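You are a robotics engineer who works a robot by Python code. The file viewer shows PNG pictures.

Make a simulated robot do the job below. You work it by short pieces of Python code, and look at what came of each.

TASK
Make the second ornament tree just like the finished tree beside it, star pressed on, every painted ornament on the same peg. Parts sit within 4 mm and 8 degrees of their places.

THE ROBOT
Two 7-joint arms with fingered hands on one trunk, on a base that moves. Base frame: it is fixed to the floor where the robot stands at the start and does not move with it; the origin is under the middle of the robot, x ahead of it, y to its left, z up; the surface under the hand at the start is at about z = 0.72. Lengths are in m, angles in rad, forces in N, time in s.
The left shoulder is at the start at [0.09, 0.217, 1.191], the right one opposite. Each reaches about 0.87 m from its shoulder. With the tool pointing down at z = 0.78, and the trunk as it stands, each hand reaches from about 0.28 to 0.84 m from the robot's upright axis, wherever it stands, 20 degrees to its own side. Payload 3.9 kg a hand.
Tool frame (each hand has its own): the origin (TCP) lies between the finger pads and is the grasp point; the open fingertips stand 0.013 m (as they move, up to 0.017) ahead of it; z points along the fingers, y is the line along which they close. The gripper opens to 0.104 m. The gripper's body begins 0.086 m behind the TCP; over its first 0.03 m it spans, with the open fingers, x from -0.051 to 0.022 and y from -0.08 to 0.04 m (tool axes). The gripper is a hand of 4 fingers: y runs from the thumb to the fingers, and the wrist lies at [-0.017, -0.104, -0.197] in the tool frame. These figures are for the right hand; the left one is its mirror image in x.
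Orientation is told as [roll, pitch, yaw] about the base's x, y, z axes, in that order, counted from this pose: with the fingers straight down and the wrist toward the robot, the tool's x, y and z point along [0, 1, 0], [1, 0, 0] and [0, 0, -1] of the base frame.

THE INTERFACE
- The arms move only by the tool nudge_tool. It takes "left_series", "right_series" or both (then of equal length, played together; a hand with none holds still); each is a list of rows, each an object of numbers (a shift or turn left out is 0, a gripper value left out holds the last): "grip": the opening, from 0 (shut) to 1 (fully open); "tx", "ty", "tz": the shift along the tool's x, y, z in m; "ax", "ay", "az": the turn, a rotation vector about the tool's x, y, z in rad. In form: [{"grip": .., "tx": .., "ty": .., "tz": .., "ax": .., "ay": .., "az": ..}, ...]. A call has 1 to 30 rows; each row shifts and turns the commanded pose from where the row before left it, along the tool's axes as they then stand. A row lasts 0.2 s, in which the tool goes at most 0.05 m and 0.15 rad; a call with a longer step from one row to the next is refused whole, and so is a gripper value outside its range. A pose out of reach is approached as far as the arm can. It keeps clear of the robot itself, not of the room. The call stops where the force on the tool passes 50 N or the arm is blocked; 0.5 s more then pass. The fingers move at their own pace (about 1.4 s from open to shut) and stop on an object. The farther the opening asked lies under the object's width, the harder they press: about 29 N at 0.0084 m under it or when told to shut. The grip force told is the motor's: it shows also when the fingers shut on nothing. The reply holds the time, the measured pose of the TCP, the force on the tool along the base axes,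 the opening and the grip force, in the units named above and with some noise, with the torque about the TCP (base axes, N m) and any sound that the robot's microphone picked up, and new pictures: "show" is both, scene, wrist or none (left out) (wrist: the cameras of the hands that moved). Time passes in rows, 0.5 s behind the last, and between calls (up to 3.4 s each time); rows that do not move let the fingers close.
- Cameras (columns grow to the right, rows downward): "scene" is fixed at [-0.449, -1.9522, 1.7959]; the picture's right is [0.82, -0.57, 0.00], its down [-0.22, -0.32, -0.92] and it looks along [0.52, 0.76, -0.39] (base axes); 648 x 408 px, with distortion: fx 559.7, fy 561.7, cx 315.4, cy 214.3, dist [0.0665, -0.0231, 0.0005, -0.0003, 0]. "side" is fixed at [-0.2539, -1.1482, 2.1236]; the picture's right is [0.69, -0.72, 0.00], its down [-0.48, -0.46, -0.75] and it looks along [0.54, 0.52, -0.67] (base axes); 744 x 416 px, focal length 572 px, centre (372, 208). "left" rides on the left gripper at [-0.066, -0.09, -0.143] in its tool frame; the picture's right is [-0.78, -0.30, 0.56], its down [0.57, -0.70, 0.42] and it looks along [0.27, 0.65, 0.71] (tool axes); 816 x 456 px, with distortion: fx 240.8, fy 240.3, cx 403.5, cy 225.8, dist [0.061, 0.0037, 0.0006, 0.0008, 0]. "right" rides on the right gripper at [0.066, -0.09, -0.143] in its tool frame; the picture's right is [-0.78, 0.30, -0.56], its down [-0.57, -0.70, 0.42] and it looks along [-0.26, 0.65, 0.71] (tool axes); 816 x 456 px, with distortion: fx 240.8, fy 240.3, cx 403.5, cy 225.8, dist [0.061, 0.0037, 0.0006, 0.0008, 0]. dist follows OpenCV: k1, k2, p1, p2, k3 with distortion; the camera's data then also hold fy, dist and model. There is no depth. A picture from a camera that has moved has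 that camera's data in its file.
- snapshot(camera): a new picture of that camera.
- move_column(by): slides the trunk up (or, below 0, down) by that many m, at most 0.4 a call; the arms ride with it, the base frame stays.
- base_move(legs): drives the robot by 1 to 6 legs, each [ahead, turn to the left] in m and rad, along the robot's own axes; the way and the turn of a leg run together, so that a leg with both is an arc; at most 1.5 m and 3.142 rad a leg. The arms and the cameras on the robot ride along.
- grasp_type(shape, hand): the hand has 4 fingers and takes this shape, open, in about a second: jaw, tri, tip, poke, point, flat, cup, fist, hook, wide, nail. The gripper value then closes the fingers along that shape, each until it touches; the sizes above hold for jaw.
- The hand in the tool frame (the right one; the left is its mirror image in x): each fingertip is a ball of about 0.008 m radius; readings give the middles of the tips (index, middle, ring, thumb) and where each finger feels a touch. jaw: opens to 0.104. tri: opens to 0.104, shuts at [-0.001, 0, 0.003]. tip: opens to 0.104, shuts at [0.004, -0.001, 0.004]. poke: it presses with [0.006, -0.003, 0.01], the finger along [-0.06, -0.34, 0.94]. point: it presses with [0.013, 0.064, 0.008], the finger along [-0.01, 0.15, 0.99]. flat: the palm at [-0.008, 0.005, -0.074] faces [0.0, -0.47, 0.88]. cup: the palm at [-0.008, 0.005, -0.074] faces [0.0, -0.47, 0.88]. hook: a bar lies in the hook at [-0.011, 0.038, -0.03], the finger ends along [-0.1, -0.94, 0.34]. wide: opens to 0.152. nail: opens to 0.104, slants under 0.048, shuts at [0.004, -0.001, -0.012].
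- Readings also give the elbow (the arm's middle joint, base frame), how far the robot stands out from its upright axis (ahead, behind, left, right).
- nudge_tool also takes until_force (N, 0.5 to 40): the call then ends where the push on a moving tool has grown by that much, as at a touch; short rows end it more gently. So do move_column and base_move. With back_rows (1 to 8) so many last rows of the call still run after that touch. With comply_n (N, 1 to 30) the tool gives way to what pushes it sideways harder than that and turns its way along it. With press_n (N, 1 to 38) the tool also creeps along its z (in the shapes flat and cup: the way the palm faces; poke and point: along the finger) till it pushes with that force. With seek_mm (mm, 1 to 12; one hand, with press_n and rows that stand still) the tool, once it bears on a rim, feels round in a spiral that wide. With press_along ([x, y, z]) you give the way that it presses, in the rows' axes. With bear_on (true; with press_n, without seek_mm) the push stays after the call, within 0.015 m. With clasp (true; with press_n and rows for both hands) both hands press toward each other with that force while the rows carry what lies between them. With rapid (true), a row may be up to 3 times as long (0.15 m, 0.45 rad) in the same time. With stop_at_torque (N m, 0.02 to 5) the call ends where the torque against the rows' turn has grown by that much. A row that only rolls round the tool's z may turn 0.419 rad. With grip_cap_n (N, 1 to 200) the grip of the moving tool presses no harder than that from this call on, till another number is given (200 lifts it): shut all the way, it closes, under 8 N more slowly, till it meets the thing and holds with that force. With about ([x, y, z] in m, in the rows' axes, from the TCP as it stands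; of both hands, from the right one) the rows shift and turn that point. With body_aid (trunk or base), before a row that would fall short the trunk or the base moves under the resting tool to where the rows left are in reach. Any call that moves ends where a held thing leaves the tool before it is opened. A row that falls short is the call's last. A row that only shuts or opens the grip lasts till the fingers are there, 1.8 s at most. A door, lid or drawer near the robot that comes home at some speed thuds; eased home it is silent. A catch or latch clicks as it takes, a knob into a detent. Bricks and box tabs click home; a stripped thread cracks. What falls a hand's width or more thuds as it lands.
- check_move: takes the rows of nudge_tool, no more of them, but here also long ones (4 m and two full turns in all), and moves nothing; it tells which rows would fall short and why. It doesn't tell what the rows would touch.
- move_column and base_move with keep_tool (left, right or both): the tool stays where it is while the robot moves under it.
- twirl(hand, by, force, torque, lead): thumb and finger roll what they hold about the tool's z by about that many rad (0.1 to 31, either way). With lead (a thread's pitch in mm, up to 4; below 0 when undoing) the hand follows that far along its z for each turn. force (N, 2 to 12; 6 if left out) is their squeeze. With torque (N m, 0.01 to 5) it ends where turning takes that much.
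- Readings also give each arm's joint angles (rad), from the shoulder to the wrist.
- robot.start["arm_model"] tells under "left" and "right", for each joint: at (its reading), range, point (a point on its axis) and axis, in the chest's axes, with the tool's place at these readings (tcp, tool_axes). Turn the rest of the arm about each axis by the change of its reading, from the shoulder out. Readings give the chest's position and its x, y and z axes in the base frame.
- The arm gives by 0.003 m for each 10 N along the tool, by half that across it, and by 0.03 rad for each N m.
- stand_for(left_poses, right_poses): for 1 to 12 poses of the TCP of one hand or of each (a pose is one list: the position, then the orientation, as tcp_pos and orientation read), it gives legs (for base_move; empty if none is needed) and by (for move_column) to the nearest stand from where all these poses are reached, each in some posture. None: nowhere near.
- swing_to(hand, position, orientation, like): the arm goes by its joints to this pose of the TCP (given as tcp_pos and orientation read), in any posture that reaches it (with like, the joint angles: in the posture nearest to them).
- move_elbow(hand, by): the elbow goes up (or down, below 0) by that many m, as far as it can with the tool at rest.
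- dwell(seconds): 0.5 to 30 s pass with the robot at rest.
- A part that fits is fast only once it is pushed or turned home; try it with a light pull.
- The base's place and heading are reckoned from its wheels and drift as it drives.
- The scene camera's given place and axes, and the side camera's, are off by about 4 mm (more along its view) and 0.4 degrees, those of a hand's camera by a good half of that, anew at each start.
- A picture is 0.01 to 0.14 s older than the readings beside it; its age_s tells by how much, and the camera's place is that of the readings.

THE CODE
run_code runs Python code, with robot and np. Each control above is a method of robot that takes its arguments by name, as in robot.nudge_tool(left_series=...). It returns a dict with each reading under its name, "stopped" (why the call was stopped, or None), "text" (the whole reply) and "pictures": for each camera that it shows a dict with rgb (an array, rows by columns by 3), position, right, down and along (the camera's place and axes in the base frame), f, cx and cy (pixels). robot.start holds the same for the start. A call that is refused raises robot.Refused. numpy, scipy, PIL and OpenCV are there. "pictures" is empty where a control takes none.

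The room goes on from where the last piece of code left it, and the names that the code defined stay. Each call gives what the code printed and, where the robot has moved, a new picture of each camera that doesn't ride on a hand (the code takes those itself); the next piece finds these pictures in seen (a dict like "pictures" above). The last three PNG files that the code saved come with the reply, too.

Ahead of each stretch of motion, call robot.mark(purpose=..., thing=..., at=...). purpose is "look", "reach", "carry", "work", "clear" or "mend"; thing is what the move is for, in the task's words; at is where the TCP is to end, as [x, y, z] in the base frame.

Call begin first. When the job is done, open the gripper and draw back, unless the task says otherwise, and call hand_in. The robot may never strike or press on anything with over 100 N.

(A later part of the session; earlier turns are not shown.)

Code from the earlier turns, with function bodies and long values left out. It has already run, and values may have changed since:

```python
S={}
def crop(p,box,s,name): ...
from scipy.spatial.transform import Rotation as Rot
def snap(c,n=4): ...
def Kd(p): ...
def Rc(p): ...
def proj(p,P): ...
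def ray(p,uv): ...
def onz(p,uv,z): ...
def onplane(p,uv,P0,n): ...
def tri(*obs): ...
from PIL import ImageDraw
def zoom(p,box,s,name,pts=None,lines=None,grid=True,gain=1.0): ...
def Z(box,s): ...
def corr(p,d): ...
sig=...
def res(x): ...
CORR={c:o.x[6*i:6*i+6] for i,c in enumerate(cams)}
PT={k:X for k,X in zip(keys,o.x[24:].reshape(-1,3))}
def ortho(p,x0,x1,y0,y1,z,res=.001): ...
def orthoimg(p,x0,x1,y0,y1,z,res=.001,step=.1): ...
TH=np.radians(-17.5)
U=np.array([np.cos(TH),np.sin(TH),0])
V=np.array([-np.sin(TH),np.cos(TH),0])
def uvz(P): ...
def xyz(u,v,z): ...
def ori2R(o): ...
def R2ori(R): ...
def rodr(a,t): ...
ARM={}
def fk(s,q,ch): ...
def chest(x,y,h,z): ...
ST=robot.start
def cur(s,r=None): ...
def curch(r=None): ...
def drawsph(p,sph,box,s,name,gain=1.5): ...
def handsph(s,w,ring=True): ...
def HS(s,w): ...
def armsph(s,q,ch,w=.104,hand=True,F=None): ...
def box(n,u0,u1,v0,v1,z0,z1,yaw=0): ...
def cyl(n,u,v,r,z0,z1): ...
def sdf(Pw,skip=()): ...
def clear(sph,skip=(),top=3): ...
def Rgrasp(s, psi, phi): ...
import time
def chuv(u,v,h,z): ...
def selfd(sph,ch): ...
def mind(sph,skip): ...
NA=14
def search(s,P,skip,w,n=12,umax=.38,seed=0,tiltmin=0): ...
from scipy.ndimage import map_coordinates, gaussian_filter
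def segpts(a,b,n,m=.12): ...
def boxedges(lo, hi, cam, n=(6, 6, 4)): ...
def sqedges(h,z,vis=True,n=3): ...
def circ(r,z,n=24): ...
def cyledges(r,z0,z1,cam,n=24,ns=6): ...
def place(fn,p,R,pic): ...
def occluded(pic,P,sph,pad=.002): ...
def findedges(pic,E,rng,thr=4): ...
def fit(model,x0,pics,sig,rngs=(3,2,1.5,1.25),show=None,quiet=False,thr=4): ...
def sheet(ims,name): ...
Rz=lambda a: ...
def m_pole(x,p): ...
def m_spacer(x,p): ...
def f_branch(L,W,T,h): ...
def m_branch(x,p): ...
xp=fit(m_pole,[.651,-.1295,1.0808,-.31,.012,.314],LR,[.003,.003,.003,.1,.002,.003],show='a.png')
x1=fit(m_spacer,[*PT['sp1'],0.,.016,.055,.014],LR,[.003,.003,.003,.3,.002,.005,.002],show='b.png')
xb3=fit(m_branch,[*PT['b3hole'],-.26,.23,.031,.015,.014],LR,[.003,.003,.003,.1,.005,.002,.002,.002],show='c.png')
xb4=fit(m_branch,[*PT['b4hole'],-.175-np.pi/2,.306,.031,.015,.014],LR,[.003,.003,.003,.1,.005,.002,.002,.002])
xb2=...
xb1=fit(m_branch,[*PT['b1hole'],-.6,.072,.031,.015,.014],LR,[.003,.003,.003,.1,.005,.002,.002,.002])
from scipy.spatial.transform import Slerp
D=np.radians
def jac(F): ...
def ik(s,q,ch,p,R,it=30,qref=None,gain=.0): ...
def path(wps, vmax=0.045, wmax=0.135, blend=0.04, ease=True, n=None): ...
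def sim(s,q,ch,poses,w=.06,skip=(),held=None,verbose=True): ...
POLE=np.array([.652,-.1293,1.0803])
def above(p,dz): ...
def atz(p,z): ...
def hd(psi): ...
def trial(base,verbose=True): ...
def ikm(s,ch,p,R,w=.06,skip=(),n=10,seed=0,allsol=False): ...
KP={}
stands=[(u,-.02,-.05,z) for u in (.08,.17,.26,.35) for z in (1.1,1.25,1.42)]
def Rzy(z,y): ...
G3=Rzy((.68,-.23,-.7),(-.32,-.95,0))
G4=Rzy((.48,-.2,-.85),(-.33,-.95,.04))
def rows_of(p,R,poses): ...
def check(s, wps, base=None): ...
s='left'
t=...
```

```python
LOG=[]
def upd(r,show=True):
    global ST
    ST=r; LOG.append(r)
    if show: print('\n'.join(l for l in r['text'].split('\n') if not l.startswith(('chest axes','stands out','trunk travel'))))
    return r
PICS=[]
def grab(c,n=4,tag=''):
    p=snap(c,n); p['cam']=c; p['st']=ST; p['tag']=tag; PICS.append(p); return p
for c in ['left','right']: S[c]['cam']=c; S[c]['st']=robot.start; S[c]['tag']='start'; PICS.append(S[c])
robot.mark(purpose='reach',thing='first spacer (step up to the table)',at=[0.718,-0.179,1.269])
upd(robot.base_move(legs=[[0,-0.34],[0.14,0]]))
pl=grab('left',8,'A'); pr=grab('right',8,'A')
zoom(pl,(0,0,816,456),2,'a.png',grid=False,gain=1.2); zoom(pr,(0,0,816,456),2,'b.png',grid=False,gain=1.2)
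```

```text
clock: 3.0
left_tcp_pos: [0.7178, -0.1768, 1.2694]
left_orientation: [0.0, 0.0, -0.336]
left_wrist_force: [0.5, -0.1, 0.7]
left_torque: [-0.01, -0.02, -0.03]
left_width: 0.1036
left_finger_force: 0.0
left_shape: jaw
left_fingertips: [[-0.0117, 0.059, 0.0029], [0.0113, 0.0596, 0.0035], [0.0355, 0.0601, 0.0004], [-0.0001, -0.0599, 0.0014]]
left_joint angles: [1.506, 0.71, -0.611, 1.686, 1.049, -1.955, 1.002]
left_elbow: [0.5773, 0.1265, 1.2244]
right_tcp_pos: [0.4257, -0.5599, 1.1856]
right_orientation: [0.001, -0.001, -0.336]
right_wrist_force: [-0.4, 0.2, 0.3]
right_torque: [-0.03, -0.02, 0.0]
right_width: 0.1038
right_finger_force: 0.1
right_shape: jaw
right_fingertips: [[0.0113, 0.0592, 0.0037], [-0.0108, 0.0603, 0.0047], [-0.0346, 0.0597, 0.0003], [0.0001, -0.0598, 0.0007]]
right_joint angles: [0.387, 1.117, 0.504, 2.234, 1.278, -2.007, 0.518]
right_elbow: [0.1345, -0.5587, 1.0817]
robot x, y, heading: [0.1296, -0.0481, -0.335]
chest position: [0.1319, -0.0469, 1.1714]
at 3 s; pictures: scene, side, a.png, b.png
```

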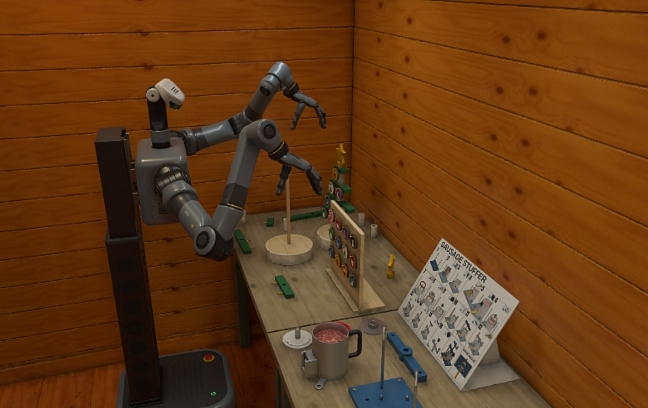

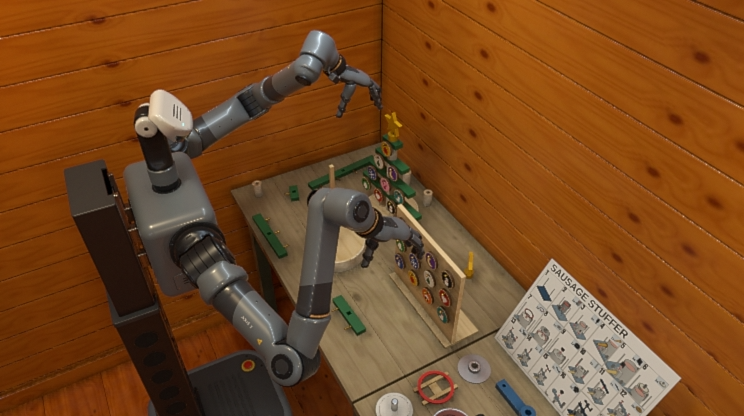

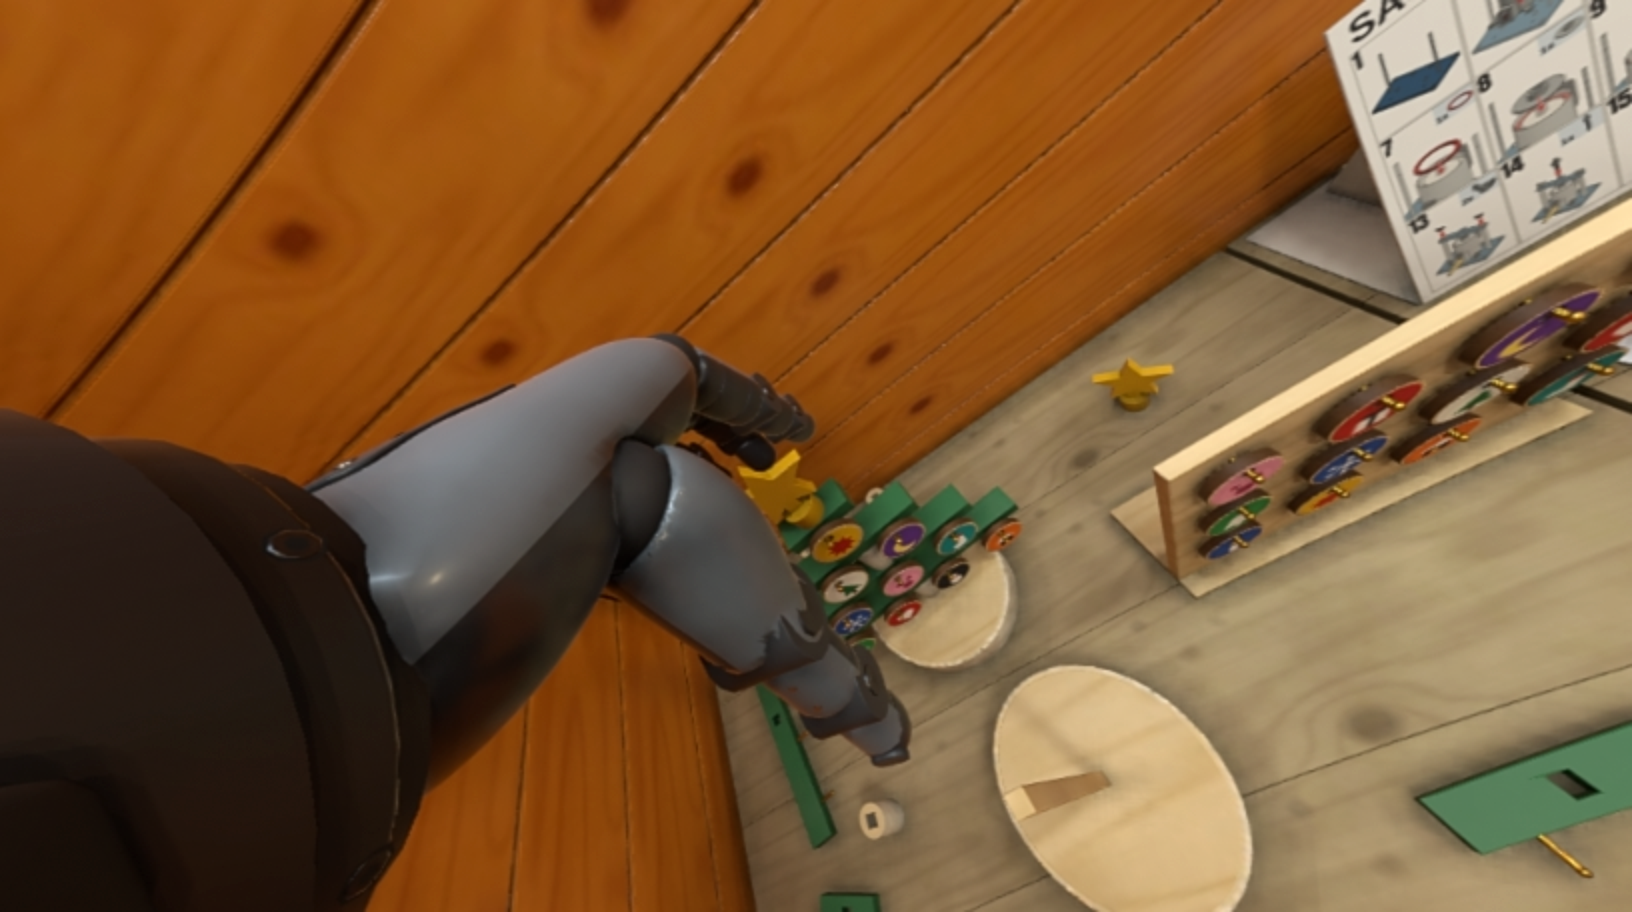

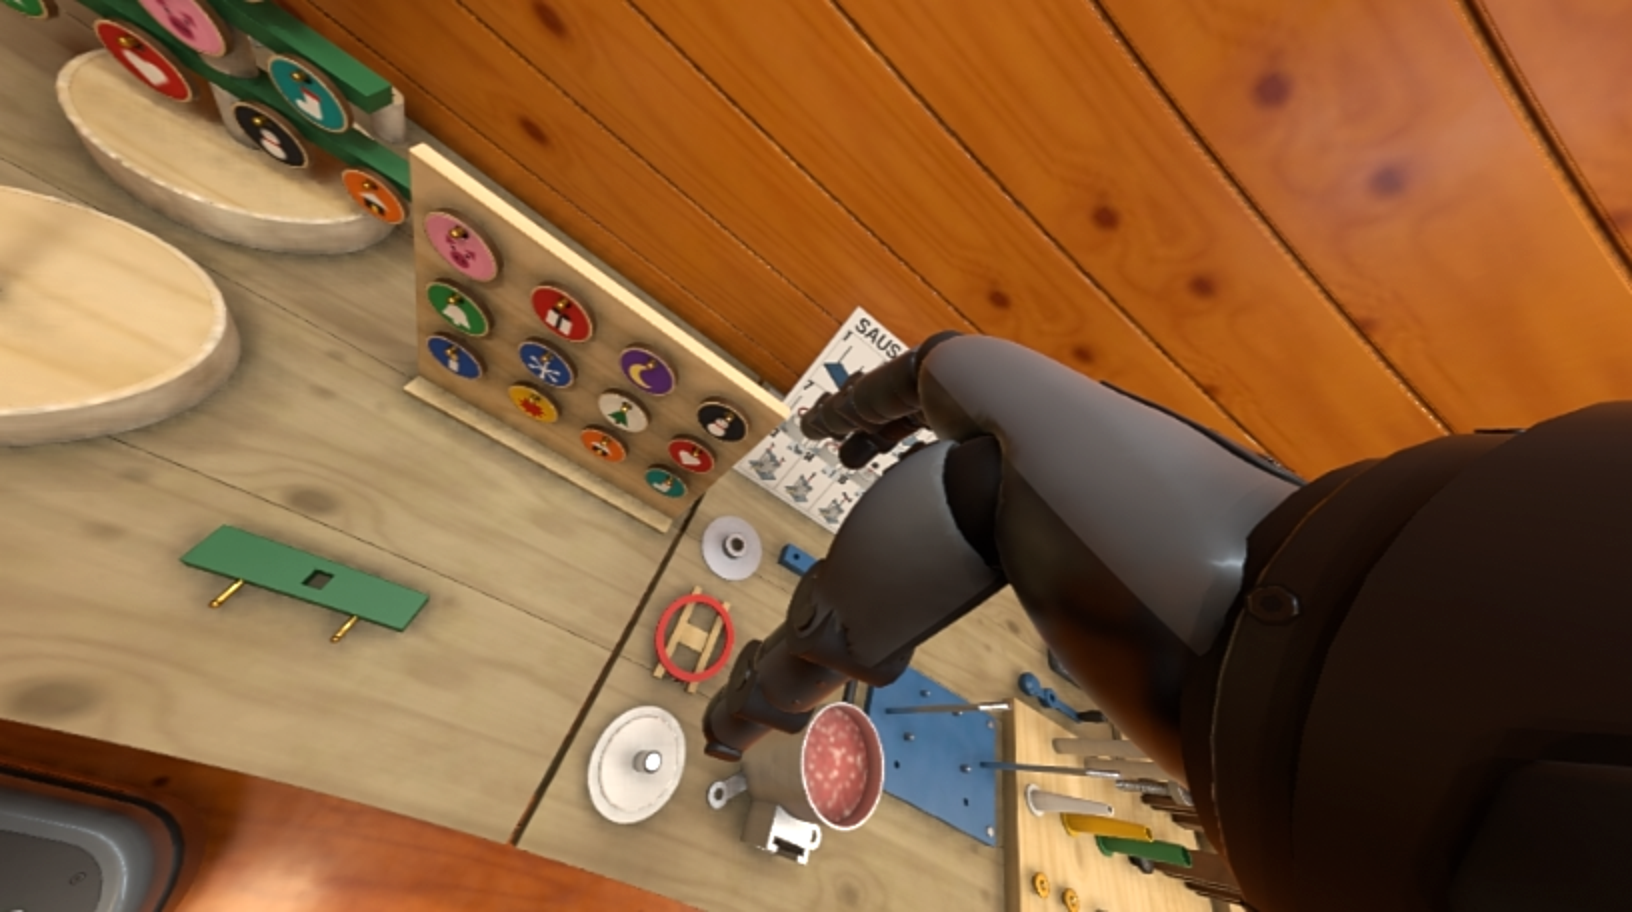

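```python
PAR={}
def par(n,x,sig): PAR[n]=dict(x=np.array(x,float),m=np.array(x,float),s=np.array(sig,float)*np.ones(len(x)))
def val(n): return PAR[n]['x']
par('he_left',CORR['left'],[.0015,.0015,.003,.003,.003,.003]); par('he_right',CORR['right'],[.0015,.0015,.003,.003,.003,.003])
for c in ['left','right']: PAR['he_'+c]['m'][:]=0
for c in ['scene','side']: par('he_'+c,CORR[c],sig[c]); PAR['he_'+c]['m'][:]=0; S[c]['cam']=c
par('st0',[0,0,0],1e-6); par('st1',[0,0,0],[.005,.005,.01]); STAND='st1'
PIV=np.array([.65,-.13,0])
def r2w(p,R,st=None,t=None):
    t=val(st or STAND) if t is None else t; M=Rz(t[2]); return M@(p-PIV)+PIV+[t[0],t[1],0],M@R
def w2r(p,R):
    t=val(STAND); M=Rz(-t[2]); return M@(p-PIV-[t[0],t[1],0])+PIV,M@R
def wcur(s,r=None): return r2w(*cur(s,r))
def wch(): return r2w(*curch())
NP=[0]
def reg(p,stand=None):
    NP[0]+=1; p['id']=f'j{NP[0]}'; p['stand']=stand or STAND; p['R0']=Rc(p); p['K']=Kd(p)
    par(p['id'],np.zeros(6),[.0002]*3+[.0007]*3 if p['cam'] in ('left','right') else 1e-6)
    p['_g']=[gaussian_filter(p['rgb'][...,c].astype(float),.5) for c in range(3)]
    return p
def rv(a):
    t=np.linalg.norm(a); return np.eye(3) if t<1e-12 else rodr(a/t,t)
def campose(p):
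    d=val('he_'+p['cam'])+val(p['id']); R=rv(d[3:])@p['R0']; o=p['position']+p['R0'].T@d[:3]
    if p['cam'] in ('left','right'): o,Rt=r2w(o,R.T,p['stand']); R=Rt.T
    return o,R
def W(p):
    q=dict(p); o,R=campose(p); q['position']=o; q['right'],q['down'],q['along']=R
    if 'st' in p:
        sp=[]
        for s in ARM:
            a,Ra=r2w(*cur(s,p['st']),p['stand']); H=HS(s,float(p['st'][s+'_width'])); T=np.array(p['st'][s+'_fingertips'])
            H=np.vstack([H[:-1],np.c_[T,np.full(len(T),.009)]]); sp.append(np.c_[H[:,:3]@Ra.T+a,H[:,3]])
        q['occ']=np.vstack(sp+p.get('extra',[]))
    return q
def fproj(p,o,R,P):
    K,d=p['K']; Q=(P-o)@R.T; x=Q[:,0]/Q[:,2]; y=Q[:,1]/Q[:,2]; r2=x*x+y*y; k=1+d[0]*r2+d[1]*r2*r2
    return np.c_[K[0,0]*(x*k+2*d[2]*x*y+d[3]*(r2+2*x*x))+K[0,2],K[1,1]*(y*k+d[2]*(r2+2*y*y)+2*d[3]*x*y)+K[1,2]]
OBJ={}   # name -> (param names, fn(pic)->E)
def addobj(n,model,x,sg): par(n,x,sg); OBJ[n]=([n],lambda p,n=n,model=model:model(val(n),p))
def BA(obs,free=None,rngs=(2,1.5,1.25),show=None,quiet=False,thr=4,showsel=None,sz=520):
    names=[]
    for p,n in obs:
        for k in OBJ[n][0]+['he_'+p['cam'],p['id']]+([p['stand']] if p['cam'] in('left','right') else []):
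            if k not in names and (free is None or k in free or (k[0]=='j' and 'j' in free)): names.append(k)
    off=dict(zip(names,np.r_[0,np.cumsum([len(val(k)) for k in names])])); N=sum(len(val(k)) for k in names)
    for rng in rngs:
        Dd=[]; Ws={}
        for p,n in obs:
            w=Ws.setdefault(p['id'],W(p)); E=OBJ[n][1](w); q,nn,ok,wt=findedges(w,E,rng,thr); ok&=(E[:,6]>0)&~occluded(w,E[:,:3],w.get('occ'))
            Dd.append((p,n,q[ok],nn[ok],ok,wt[ok]*min(1,(40/max(ok.sum(),1))**.25)))
        for it in range(3):
            H=np.zeros((N,N)); g=np.zeros(N); stats=[]
            for p,n,q,nn,ok,wt in Dd:
                if ok.sum()<3: stats.append(0); continue
                def f(P=None):
                    o,R=campose(p)
                    if P is None: P=OBJ[n][1](dict(p,position=o))[ok,:3]
                    return ((fproj(p,o,R,P)-q)*nn).sum(1),P
                r0,P0=f(); J=[];idx=[]
                for k in dict.fromkeys(OBJ[n][0]+['he_'+p['cam'],p['id'],p['stand']]):
                    if k not in off: continue
                    for i in range(len(val(k))):
                        val(k)[i]+=1e-6; J.append((f(None if k in OBJ[n][0] else P0)[0]-r0)/1e-6*PAR[k]['s'][i]); val(k)[i]-=1e-6; idx.append(off[k]+i)
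                stats.append(np.median(np.abs(r0)))
                if not J: continue
                J=np.array(J).T; w2=wt**2/.3**2/(1+(r0/.45)**2); H[np.ix_(idx,idx)]+=J.T@(J*w2[:,None]); g[idx]+=J.T@(w2*r0)
            y=np.concatenate([(val(k)-PAR[k]['m'])/PAR[k]['s'] for k in names]); H+=np.eye(N); dy=-np.linalg.solve(H,g+y)
            for k in names: val(k)[:]+=dy[off[k]:off[k]+len(val(k))]*PAR[k]['s']
    sd=np.sqrt(np.diag(np.linalg.inv(H)))
    if not quiet:
        for k in names:
            if k[0]!='j' and k!='st0': print(k,val(k),'sd',sd[off[k]:off[k]+len(val(k))]*PAR[k]['s'])
        print(' '.join(f"{d[0]['id']}:{d[1]}:{d[4].sum()}:{s:.2f}" for d,s in zip(Dd,stats)))
    if show:
        ims=[]; grp={}
        for i,d in enumerate(Dd):
            if showsel is None or showsel(d[0],d[1]): grp.setdefault(d[0]['id'],[]).append(d)
        for ds in grp.values():
            w=W(ds[0][0]); uv=[]
            for d in ds: E=OBJ[d[1]][1](w); uv.append(proj(w,E[E[:,6]>0,:3]))
            uv=np.vstack(uv); q=np.vstack([d[2] for d in ds]); ref=q if len(q)>3 else uv
            lo=np.clip(np.floor(ref.min(0)-18).astype(int),0,[790,430]); hi=np.clip(np.ceil(ref.max(0)+18).astype(int),lo+10,[816,456]); s=min(12,sz/max(hi-lo))
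            im=zoom(w,(*lo,*hi),s,None,gain=1.3); dr=ImageDraw.Draw(im)
            for Q,col in [(uv,(0,255,255)),(q,(255,0,0))]:
                for u,v in Q: X,Y=(u-lo[0]+.5)*s,(v-lo[1]+.5)*s; dr.ellipse([X-1.2,Y-1.2,X+1.2,Y+1.2],fill=col)
            ims.append(im)
        sheet(ims,show)
for c in S: reg(S[c],'st0')
reg(pl); reg(pr)
def grab(c,n=4,tag=''):
    p=snap(c,n); p['cam']=c; p['st']=ST; p['tag']=tag; PICS.append(p); return reg(p)
addobj('pole',m_pole,xp,[.003,.003,.003,.05,.001,.003])
addobj('sp1',m_spacer,[*x1[:4],.016,.057,.0137],[.003,.003,.003,.3,.0003,.002,.0005])
for n,x in [('b1',xb1),('b2',xb2),('b3',xb3),('b4',xb4)]: addobj(n,m_branch,[*x[:5],.032,.016,.0137],[.003,.003,.003,.05,.002,.0004,.001,.0005])
def m_board(x,p): return place(lambda c:boxedges((0,-x[4],-x[6]),(x[5],0,0),c,(3,25,20)),x[:3],Rz(x[3]),p)
addobj('rack',m_board,[*PT['rack_tl'],TH,.32,.012,.29],[.004,.004,.004,.03,.004,.003,.004])
def m_mtree(x,p):
    out=[]
    for i,L in enumerate([.3075,.229,.1505,.072]):
        E=place(lambda c:boxedges((-.016,-L/2,-.016),(.016,L/2,0),c,(3,int(L/.012),2)),np.array([x[0],x[1],x[2]+i*x[4]]),Rz(x[3]),p)
        loc=(E[:,:3]-[x[0],x[1],0])@Rz(x[3]); E[np.abs(loc[:,1])<L/2-.035,6]=0; out.append(E)
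    return np.vstack(out)
addobj('mtree',m_mtree,[.900,-.1548,.842,D(-11.8),.074],[.003,.003,.003,.03,.001])
OBS0=[(S['left'],k) for k in ['pole','sp1','b1','b3','b4','mtree']]+[(S['right'],k) for k in ['pole','sp1','b1','b2','b3','b4','mtree','rack']]+[(S['scene'],k) for k in ['pole','b2','rack']]+[(S['side'],k) for k in ['b2','rack']]
BA(OBS0,rngs=(2,1.5),quiet=True)
OBS1=[(pl,k) for k in ['pole','sp1','b2','b4','rack','mtree']]+[(pr,k) for k in ['b2','rack']]
BA(OBS1,free=['st1'],rngs=(5,4,3,2))
BA(OBS0+OBS1,show='a.png',showsel=lambda p,n:p is pl or p is pr,sz=1000)
```

```text
st1 [-0.0013 -0.0026 -0.0047] sd [0.     0.0001 0.0002]
j5:pole:98:0.45 j5:sp1:58:0.26 j5:b2:69:0.39 j5:b4:37:0.15 j5:rack:111:0.48 j5:mtree:73:0.26 j6:b2:84:0.29 j6:rack:120:0.16
pole [ 0.6516 -0.1297  1.0798 -0.3279  0.0116  0.3137] sd [0.0008 0.0008 0.0009 0.007  0.0001 0.0006]
he_left [-0.0034  0.0008  0.0036  0.0003 -0.006   0.0005] sd [0.0008 0.0008 0.001  0.001  0.0008 0.0011]
sp1 [ 0.7772  0.0924  0.7705 -0.396   0.0158  0.0525  0.0132] sd [0.0009 0.0009 0.001  0.0498 0.0001 0.0005 0.0002]
b1 [ 0.7478  0.1972  0.7321 -0.6112  0.0722  0.0325  0.0166  0.0135] sd [0.001  0.0009 0.0011 0.004  0.0005 0.0002 0.0005 0.0003]
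b3 [ 0.5388  0.0866  0.733  -0.2631  0.2295  0.0316  0.0172  0.0137] sd [0.0009 0.0008 0.001  0.0018 0.0005 0.0001 0.0006 0.0002]
b4 [ 0.9663  0.1557  0.7326 -1.7475  0.3071  0.0322  0.0172  0.0136] sd [0.001  0.001  0.0011 0.002  0.0007 0.0002 0.0003 0.0004]
mtree [ 0.9013 -0.1545  0.8394 -0.2118  0.0742] sd [0.0009 0.0009 0.0009 0.0024 0.0001]
he_right [ 0.0017  0.0006 -0.0008  0.0033  0.0016  0.0004] sd [0.0008 0.0008 0.001  0.0011 0.0009 0.0011]
b2 [ 0.4864 -0.3587  0.7331 -0.258   0.1506  0.0322  0.0181  0.0137] sd [0.0009 0.0008 0.001  0.0017 0.0003 0.0001 0.0004 0.0002]
rack [ 0.7107 -0.3436  1.0154 -0.3059  0.32    0.0135  0.2893] sd [0.0009 0.0008 0.0009 0.0014 0.0004 0.0001 0.0005]
he_scene [ 0.0012  0.0018  0.0019 -0.0002  0.0051 -0.0081] sd [0.0029 0.0027 0.003  0.0013 0.0013 0.0012]
he_side [ 0.0036 -0.0012  0.0003  0.0015 -0.0047 -0.0009] sd [0.0027 0.0027 0.0024 0.0016 0.0016 0.0015]
st1 [-0.0009 -0.0028 -0.0044] sd [0.0005 0.0005 0.0009]
j3:pole:99:0.23 j3:sp1:57:0.18 j3:b1:57:0.19 j3:b3:76:0.23 j3:b4:143:0.15 j3:mtree:78:0.16 j4:pole:99:0.21 j4:sp1:54:0.19 j4:b1:57:0.17 j4:b2:78:0.13 j4:b3:83:0.29 j4:b4:129:0.18 j4:mtree:83:0.18 j4:rack:59:0.09 j1:pole:99:0.27 j1:b2:84:0.09 j1:rack:139:0.15 j2:b2:84:0.12 j2:rack:141:0.13 j5:pole:96:0.30 j5:sp1:58:0.18 j5:b2:67:0.24 j5:b4:37:0.11 j5:rack:99:0.15 j5:mtree:65:0.14 j6:b2:84:0.19 j6:rack:116:0.12
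at 3 s; pictures: a.png
```

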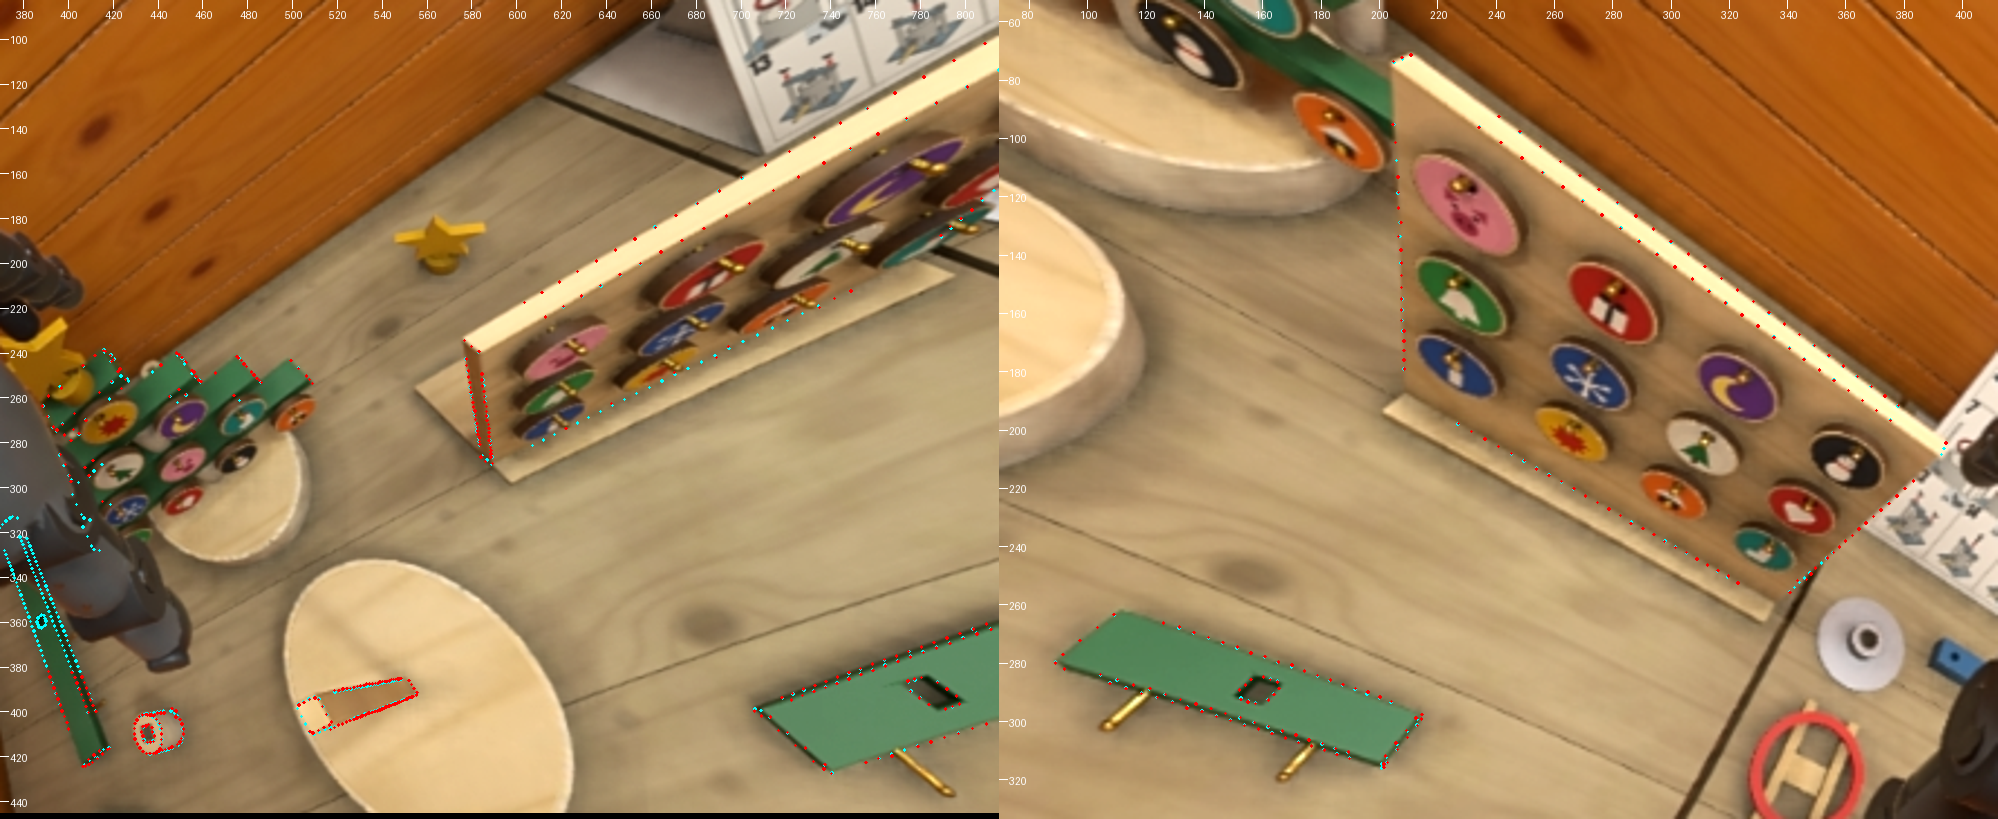

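```python
ps=[robot.snapshot(camera='left')['pictures']['left'] for _ in range(6)]
print(np.std([p['position'] for p in ps],0),np.std([p['along'] for p in ps],0))
for p in PICS:
    a,R=cur(p['cam'],p['st']); print(p['cam'],R.T@(p['position']-a),R.T@p['along'])
def brief(r,sides):
    for s in sides:
        p,R=wcur(s,r); print(s,'uvz',uvz(p),'F',r[s+'_wrist_force'],'T',r[s+'_torque'],'w',r[s+'_width'],'ff',r[s+'_finger_force'],'q',np.round(r[s+'_joint angles'],2),'elb',uvz(r2w(np.array(r[s+'_elbow']),np.eye(3))[0]).round(2),'chz',r['chest position'][2])
    std=('clock','robot x','chest','stands out','trunk travel')+tuple(a+'_'+b for a in ARM for b in ['tcp_pos','orientation','wrist_force','torque','width','finger_force','shape','fingertips','joint','elbow'])
    ex=[l for l in r['text'].split('\n') if not l.startswith(std)]
    print('  t',r['clock'],'stopped:',r['stopped'],*ex)
def mkrows(s,wps,grip=None,gfrom=0,start=None,**kw):
    p0=start or wcur(s); poses=path([p0]+list(wps),**kw); rows=rows_of(*p0,poses)
    if grip is not None: rows[min(gfrom,len(rows)-1)]['grip']=float(grip)
    return rows,poses
def dry(s,wps,skip=(),w=.06,held=None,**kw):
    rows,poses=mkrows(s,wps,**kw); q=sim(s,np.array(ST[s+'_joint angles']),wch(),poses,w=w,skip=skip,held=held)
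    if len(rows)<=30:
        t=robot.check_move(**{s+'_series':rows})['text'].split('\n')[0]; print('  ',t); return t.startswith('every')
    print('  too many rows',len(rows)); return False
def go(s,wps,grip=None,gfrom=0,opts=None,pre=[],post=[],start=None,**kw):
    rows,poses=mkrows(s,wps,grip,gfrom,start,**kw)
    r=robot.nudge_tool(**{s+'_series':pre+rows+post},**(opts or {})); upd(r,False); brief(r,[s])
    p,R=wcur(s); print('  off target mm',(uvz(p-wps[-1][0])*1000).round(1),'deg',np.degrees(uvz(Rot.from_matrix(R@wps[-1][1].T).as_rotvec())).round(1))
    return r
def mark(purpose,thing,p): robot.mark(purpose=purpose,thing=thing,at=[round(float(a),4) for a in w2r(np.array(p),np.eye(3))[0]])
s='left'; Ga=Rgrasp(s,D(-35),D(35)); g=atz(val('sp1'),.757)
pre=g-Ga[:,2]*.06+[0,0,.02]
wps=[(xyz(.70,.27,1.16),Rgrasp(s,D(-75),D(12))),(pre,Ga)]
if dry(s,wps,skip=('sp1',)):
    mark('reach','first spacer',pre)
    upd(robot.grasp_type(shape='tri',hand='left'),False); print(ST['left_fingertips'])
    go(s,wps,grip=.6)
    print(ST['left_fingertips'])
    p1=grab('left',6,'pre sp1'); zoom(p1,(0,0,816,456),2,'a.png',grid=False,gain=1.2)
```

```text
[0. 0. 0.] [0. 0. 0.]
left [-0.0678 -0.0902 -0.1437] [0.2652 0.6477 0.7142]
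right [ 0.0668 -0.0892 -0.1412] [-0.2647  0.6476  0.7146]
left [-0.0674 -0.0882 -0.1435] [0.2658 0.648  0.7138]
right [ 0.0668 -0.0886 -0.1412] [-0.265   0.6475  0.7145]
 left n=15 err=0.000 arm=(0.004, 'lwall', 5, 12) hand=(0.133, 'mstar', 6, 3) held=(9,) self=0.140 jm=(0.15, 4, 8) q=[ 0.19  1.54 -0.94  2.08 -0.02 -0.83  2.7 ] elb=[0.27 0.5  1.14]
   every row is in reach
[[-0.0117, 0.059, 0.0029], [0.0113, 0.0596, 0.0035], [0.0303, -0.0074, -0.0475], [-0.0001, -0.0599, 0.0014]]
left uvz [0.6831 0.3426 0.8253] F [0.3, -0.1, -0.2] T [0.0, -0.01, 0.05] w 0.0618 ff 0.1 q [-0.23  0.92 -0.28  2.07  0.02 -0.97  1.96] elb [0.19 0.44 0.99] chz 1.1715
  t 7.4 stopped: None left joints allow a turn about the tool's z of: [6.283, -1.745]
  off target mm [-2.2  1.  -0.8] deg [0.3 0.3 0. ]
[[-0.0108, 0.0393, 0.0046], [0.0108, 0.0392, 0.0041], [0.0298, -0.007, -0.0538], [0.0001, -0.039, 0.0036]]
at 7 s; pictures: scene, side, a.png
```

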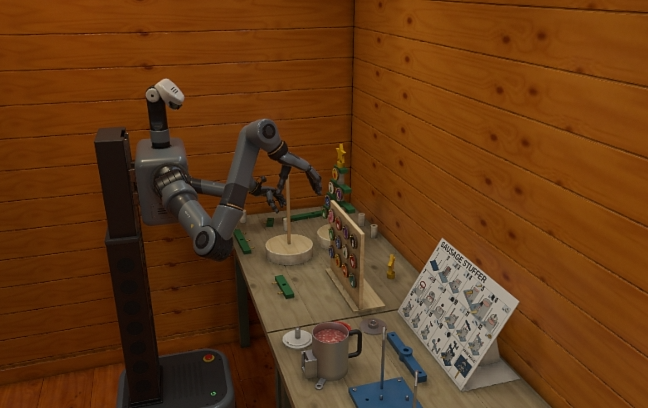

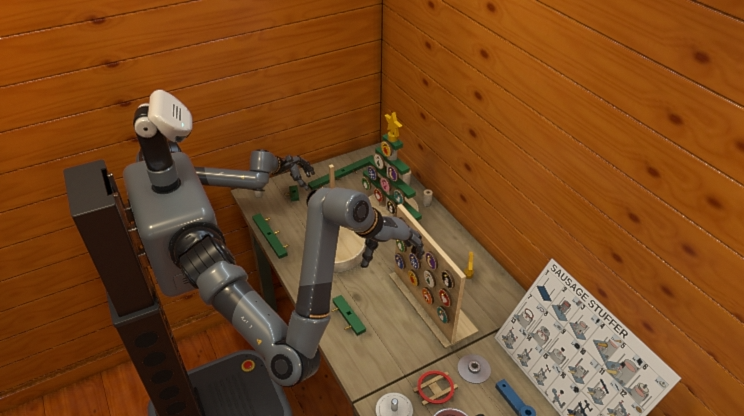

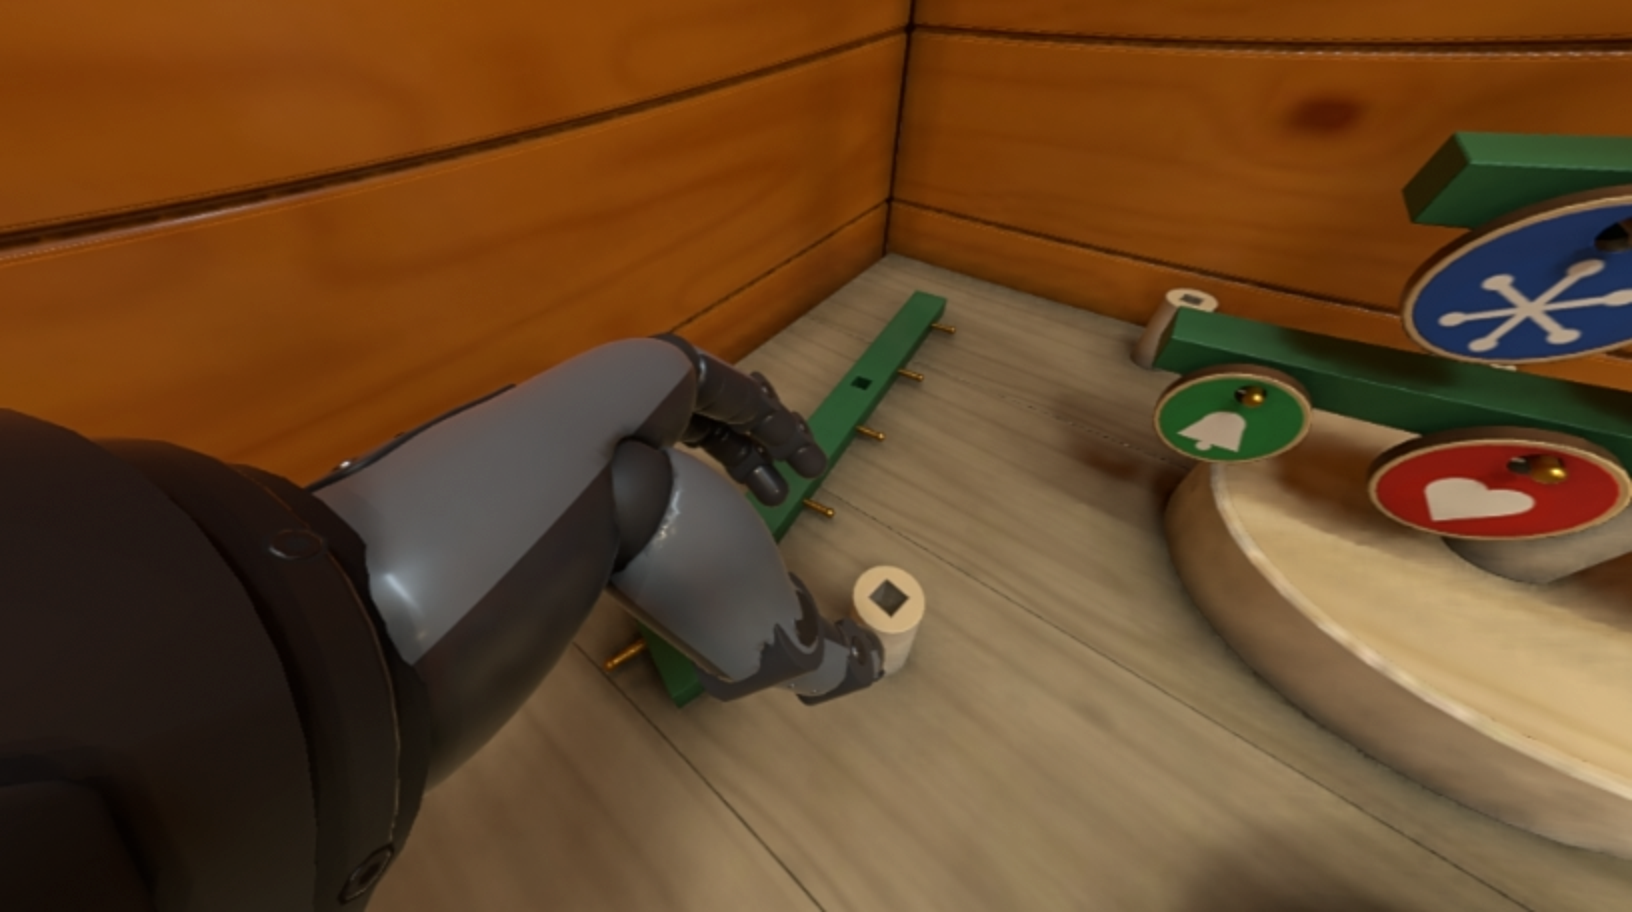

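```python
q=robot.snapshot(camera='right')['pictures']['right']; print(q['position'],pr['position'],q['along'],pr['along'],[r['right_tcp_pos'] for r in LOG])
OBS2=[(p1,k) for k in ['sp1','b4','mtree']]
BA(OBS2,free=['j','he_left'],rngs=(4,3),quiet=True)
ALL=OBS0+OBS1+OBS2
BA(ALL,show='a.png',showsel=lambda p,n:p is p1,sz=1300)
BA([(p1,'sp1')],free=[],show='b.png',quiet=True,sz=700) if False else None
print(np.degrees(val('sp1')[3]),np.degrees(val('pole')[3]))
orthoimg(W(p1),.75,.805,.065,.12,val('sp1')[2],res=.0001,step=.01).save('b.png')
```

```text
[ 0.3634 -0.4693  1.3269] [ 0.3639 -0.4677  1.3268] [ 0.5255 -0.4645 -0.7128] [ 0.5248 -0.4632 -0.7141] [[0.4257, -0.5599, 1.1856], [0.4273, -0.5604, 1.1852], [0.4269, -0.5603, 1.1855]]
pole [ 0.6516 -0.1296  1.0797 -0.328   0.0116  0.3136] sd [0.0006 0.0005 0.0008 0.0068 0.0001 0.0006]
he_left [-0.0024  0.0008  0.0038  0.0031 -0.0045  0.0033] sd [0.0004 0.0004 0.0009 0.0007 0.0007 0.0009]
sp1 [ 0.7764  0.0929  0.7703 -0.4279  0.0159  0.0527  0.0131] sd [0.0006 0.0006 0.0008 0.0271 0.0001 0.0004 0.0001]
b1 [ 0.7466  0.1973  0.7322 -0.6079  0.0722  0.0325  0.0166  0.0135] sd [0.0007 0.0007 0.001  0.0039 0.0005 0.0002 0.0005 0.0003]
b3 [ 0.538   0.0861  0.7333 -0.2592  0.2292  0.0317  0.0173  0.0137] sd [0.0006 0.0005 0.001  0.0016 0.0005 0.0001 0.0006 0.0002]
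b4 [ 0.9654  0.1568  0.7322 -1.7438  0.3071  0.0321  0.017   0.0134] sd [0.0008 0.0007 0.0009 0.0014 0.0006 0.0001 0.0002 0.0003]
mtree [ 0.901  -0.1536  0.8394 -0.2065  0.0742] sd [0.0007 0.0006 0.0008 0.002  0.0001]
he_right [0.0023 0.0004 0.     0.002  0.0028 0.003 ] sd [0.0007 0.0006 0.0009 0.0009 0.0008 0.0009]
b2 [ 0.4872 -0.3589  0.7331 -0.2553  0.1506  0.0322  0.0181  0.0137] sd [0.0007 0.0005 0.001  0.0015 0.0003 0.0001 0.0004 0.0002]
rack [ 0.7114 -0.3432  1.0153 -0.3032  0.3198  0.0135  0.2891] sd [0.0007 0.0005 0.0009 0.0012 0.0004 0.0001 0.0004]
he_scene [ 0.0043  0.0013  0.0024 -0.0001  0.0065 -0.0064] sd [0.0028 0.0027 0.0028 0.0013 0.0012 0.0012]
he_side [ 0.005  -0.0021  0.001   0.0018 -0.0039  0.0008] sd [0.0027 0.0027 0.0023 0.0016 0.0016 0.0014]
st1 [ 0.0003 -0.0023 -0.0053] sd [0.0004 0.0004 0.0008]
j3:pole:99:0.24 j3:sp1:55:0.19 j3:b1:57:0.19 j3:b3:76:0.22 j3:b4:143:0.15 j3:mtree:78:0.16 j4:pole:99:0.21 j4:sp1:53:0.20 j4:b1:57:0.16 j4:b2:78:0.13 j4:b3:83:0.29 j4:b4:129:0.18 j4:mtree:84:0.18 j4:rack:59:0.10 j1:pole:99:0.28 j1:b2:84:0.09 j1:rack:139:0.14 j2:b2:84:0.11 j2:rack:140:0.13 j5:pole:96:0.26 j5:sp1:59:0.16 j5:b2:67:0.25 j5:b4:37:0.13 j5:rack:100:0.16 j5:mtree:67:0.17 j6:b2:84:0.19 j6:rack:116:0.12 j7:sp1:46:0.12 j7:b4:112:0.07 j7:mtree:19:0.32
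-24.519537186966453 -18.791064171458267
at 7 s; pictures: a.png, b.png
```

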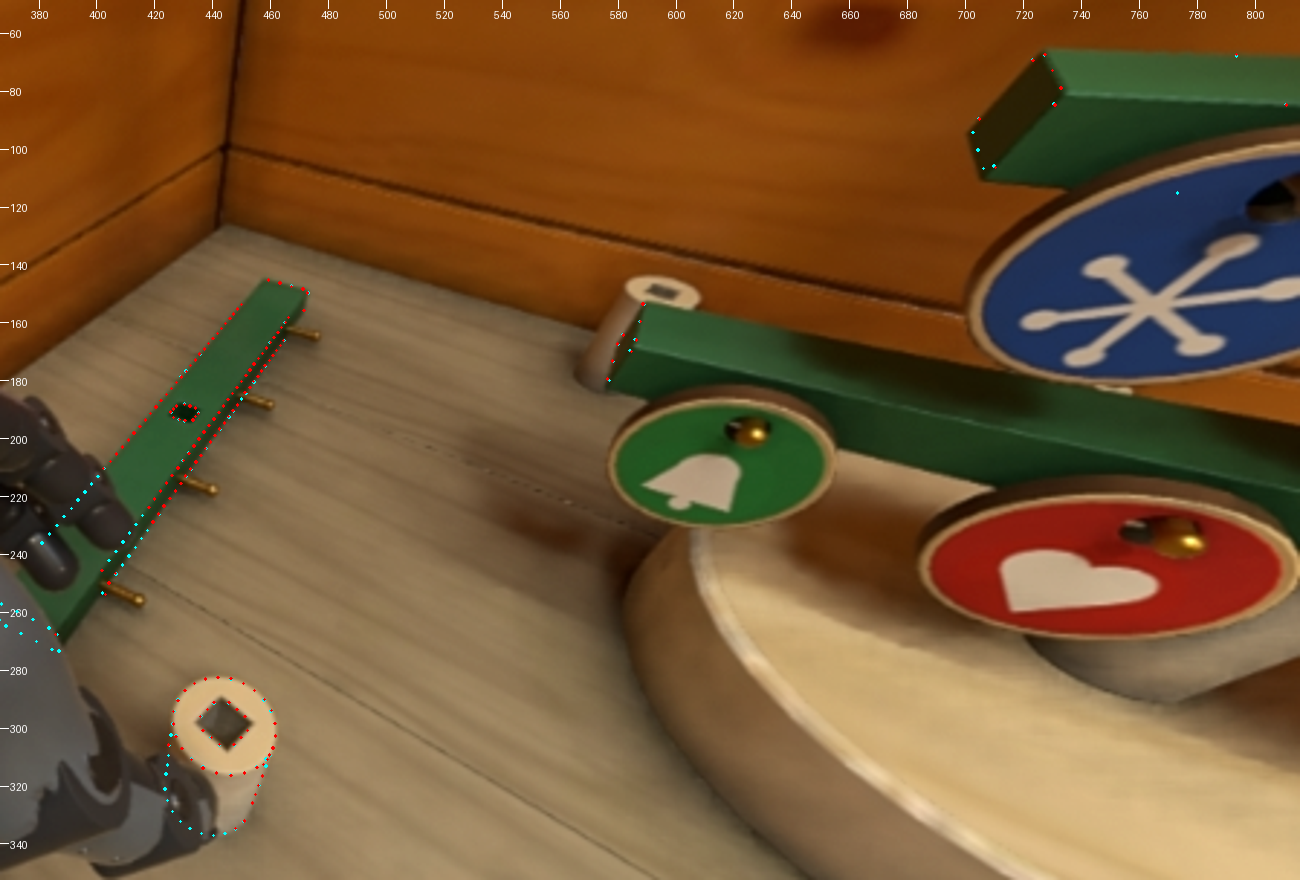

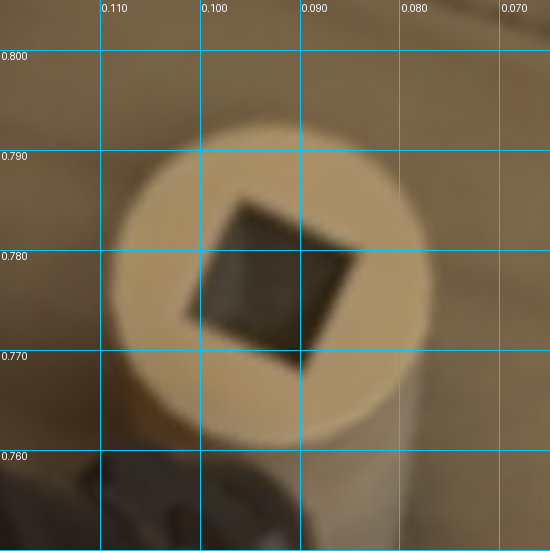

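```python
for k in PAR:
    if k[0]=='j' and PAR[k]['s'][0]>1e-5: PAR[k]['s'][:]=[.0006]*3+[.001]*3
_reg=reg
def reg(p,stand=None):
    _reg(p,stand)
    if p['cam'] in ARM: PAR[p['id']]['s'][:]=[.0006]*3+[.001]*3
    return p
for n in ['b1','b2','b3','b4']: PAR[n]['m'][6]=.018; PAR[n]['s'][6]=.0003
PAR['sp1']['m'][5]=.056; PAR['sp1']['s'][5]=.0005
BA(ALL,quiet=True); print(val('sp1'),val('pole'),val('he_left'),val('b4'))
EST={s:cur(s) for s in ARM}   # pose estimates in the reported frame
def blend(a,b,k):
    return a[0]+(b[0]-a[0])*k, rv(Rot.from_matrix(b[1]@a[1].T).as_rotvec()*k)@a[1]
EST['left']=blend(w2r(pre,Ga),cur('left'),.7)
def west(s): return r2w(*EST[s])
def mkrows(s,wps,grip=None,gfrom=0,start=None,**kw):
    p0=start or west(s); poses=path([p0]+list(wps),**kw); rows=rows_of(*p0,poses)
    if grip is not None: rows[min(gfrom,len(rows)-1)]['grip']=float(grip)
    return rows,poses
def play(p,R,rows):
    for r in rows:
        p=p+R@np.array([r.get(k,0) for k in ('tx','ty','tz')]); R=R@rv(np.array([r.get(k,0.) for k in ('ax','ay','az')]))
    return p,R
def nudge(rowsd,**opts):
    r=robot.nudge_tool(**{s+'_series':v for s,v in rowsd.items()},**opts); upd(r,False)
    for s in ARM:
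        pred=play(*EST[s],rowsd.get(s,[])); m=cur(s); d=np.linalg.norm(pred[0]-m[0]); da=Rot.from_matrix(pred[1]@m[1].T).magnitude()
        free=s in rowsd and (r['stopped'] or any(k in opts for k in ('press_n','comply_n')))
        EST[s]=m if (free or d>.004 or da>.025) else blend(pred,m,.35 if s in rowsd else .2)
        if s in rowsd: print('  vs plan mm',(uvz(m[0]-pred[0])*1000).round(1),'deg',np.degrees(uvz(Rot.from_matrix(m[1]@pred[1].T).as_rotvec())).round(1))
    brief(r,list(rowsd)); return r
def go(s,wps,grip=None,gfrom=0,opts=None,pre=[],post=[],**kw):
    rows,poses=mkrows(s,wps,grip,gfrom,**kw); return nudge({s:pre+rows+post},**(opts or {}))
s='left'; g=atz(val('sp1'),val('sp1')[2]-.018)-Ga[:,2]*.004
mark('reach','first spacer',g)
go(s,[(g-Ga[:,2]*.03+[0,0,.003],Ga),(g,Ga)],vmax=.025,blend=.015,post=[dict(grip=0.)],opts=dict(grip_cap_n=15))
print(ST['left_fingertips'])
p2=grab('left',4,'grasp sp1'); zoom(p2,(300,150,560,380),4,'a.png',gain=1.3)
```

```text
Traceback (most recent call last):
  File "code18", line 11, in <module>
    BA(ALL,quiet=True); print(val('sp1'),val('pole'),val('he_left'),val('b4'))
    ~~^^^^^^^^^^^^^^^^
  File "code15", line 61, in BA
    r0,P0=f(); J=[];idx=[]
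          ~^^
  File "code15", line 59, in f
    if P is None: P=OBJ[n][1](dict(p,position=o))[ok,:3]
                    ~~~~~~~~~~~~~~~~~~~~~~~~~~~~~^^^^^^^
IndexError: boolean index did not match indexed array along axis 0; size of axis is 68 but size of corresponding boolean axis is 72
at 7 s; pictures: none, as the robot has not moved
```

```python
def f_branch(L,W,T,h): return lambda c:np.vstack([boxedges((-W/2,-L/2,-T),(W/2,L/2,0),c,(4,10*int(round(L/.077)),2)),sqedges(h/2,0,c[2]>0)])
for k in PAR:
    d=val(k)-PAR[k]['m']
BA(ALL,quiet=True); print(val('sp1'),val('pole'),val('he_left'),val('b4'))
EST={s:cur(s) for s in ARM}   # pose estimates in the reported frame
def blend(a,b,k):
    return a[0]+(b[0]-a[0])*k, rv(Rot.from_matrix(b[1]@a[1].T).as_rotvec()*k)@a[1]
EST['left']=blend(w2r(pre,Ga),cur('left'),.7)
def west(s): return r2w(*EST[s])
def mkrows(s,wps,grip=None,gfrom=0,start=None,**kw):
    p0=start or west(s); poses=path([p0]+list(wps),**kw); rows=rows_of(*p0,poses)
    if grip is not None: rows[min(gfrom,len(rows)-1)]['grip']=float(grip)
    return rows,poses
def play(p,R,rows):
    for r in rows:
        p=p+R@np.array([r.get(k,0) for k in ('tx','ty','tz')]); R=R@rv(np.array([r.get(k,0.) for k in ('ax','ay','az')]))
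    return p,R
def nudge(rowsd,**opts):
    r=robot.nudge_tool(**{s+'_series':v for s,v in rowsd.items()},**opts); upd(r,False)
    for s in ARM:
        pred=play(*EST[s],rowsd.get(s,[])); m=cur(s); d=np.linalg.norm(pred[0]-m[0]); da=Rot.from_matrix(pred[1]@m[1].T).magnitude()
        free=s in rowsd and (r['stopped'] or any(k in opts for k in ('press_n','comply_n')))
        EST[s]=m if (free or d>.004 or da>.025) else blend(pred,m,.35 if s in rowsd else .2)
        if s in rowsd: print('  vs plan mm',(uvz(m[0]-pred[0])*1000).round(1),'deg',np.degrees(uvz(Rot.from_matrix(m[1]@pred[1].T).as_rotvec())).round(1))
    brief(r,list(rowsd)); return r
def go(s,wps,grip=None,gfrom=0,opts=None,pre=[],post=[],**kw):
    rows,poses=mkrows(s,wps,grip,gfrom,**kw); return nudge({s:pre+rows+post},**(opts or {}))
s='left'; g=atz(val('sp1'),val('sp1')[2]-.018)-Ga[:,2]*.004
assert np.linalg.norm(g[:2]-[.776,.093])<.006
mark('reach','first spacer',g)
go(s,[(g-Ga[:,2]*.03+[0,0,.003],Ga),(g,Ga)],vmax=.025,blend=.015,post=[dict(grip=0.)],opts=dict(grip_cap_n=15))
print(ST['left_fingertips'])
p2=grab('left',4,'grasp sp1'); zoom(p2,(300,150,560,380),4,'a.png',gain=1.3)
```

```text
[ 0.7768  0.0928  0.7702 -0.4309  0.0159  0.0551  0.0131] [ 0.6515 -0.1297  1.0799 -0.3297  0.0116  0.314 ] [-0.0026  0.0005  0.0038  0.0027 -0.0054  0.002 ] [ 0.9658  0.1565  0.7321 -1.746   0.3071  0.032   0.0175  0.0134]
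  vs plan mm [0.9 0.9 0.8] deg [-0.4 -0.1 -0.1]
left uvz [0.712  0.3243 0.7563] F [0.3, -0.6, -0.4] T [0.0, -0.02, 0.0] w 0.0 ff 11.4 q [-0.12  0.76 -0.4   1.81 -0.13 -0.85  2.  ] elb [0.22 0.41 0.95] chz 1.1716
  t 11.5 stopped: None left joints allow a turn about the tool's z of: [6.109, -2.094]
[[-0.0077, 0.0018, 0.0032], [0.011, 0.0034, 0.0038], [0.0298, -0.007, -0.0538], [0.0013, -0.0094, 0.0039]]
at 12 s; pictures: scene, side, a.png
```

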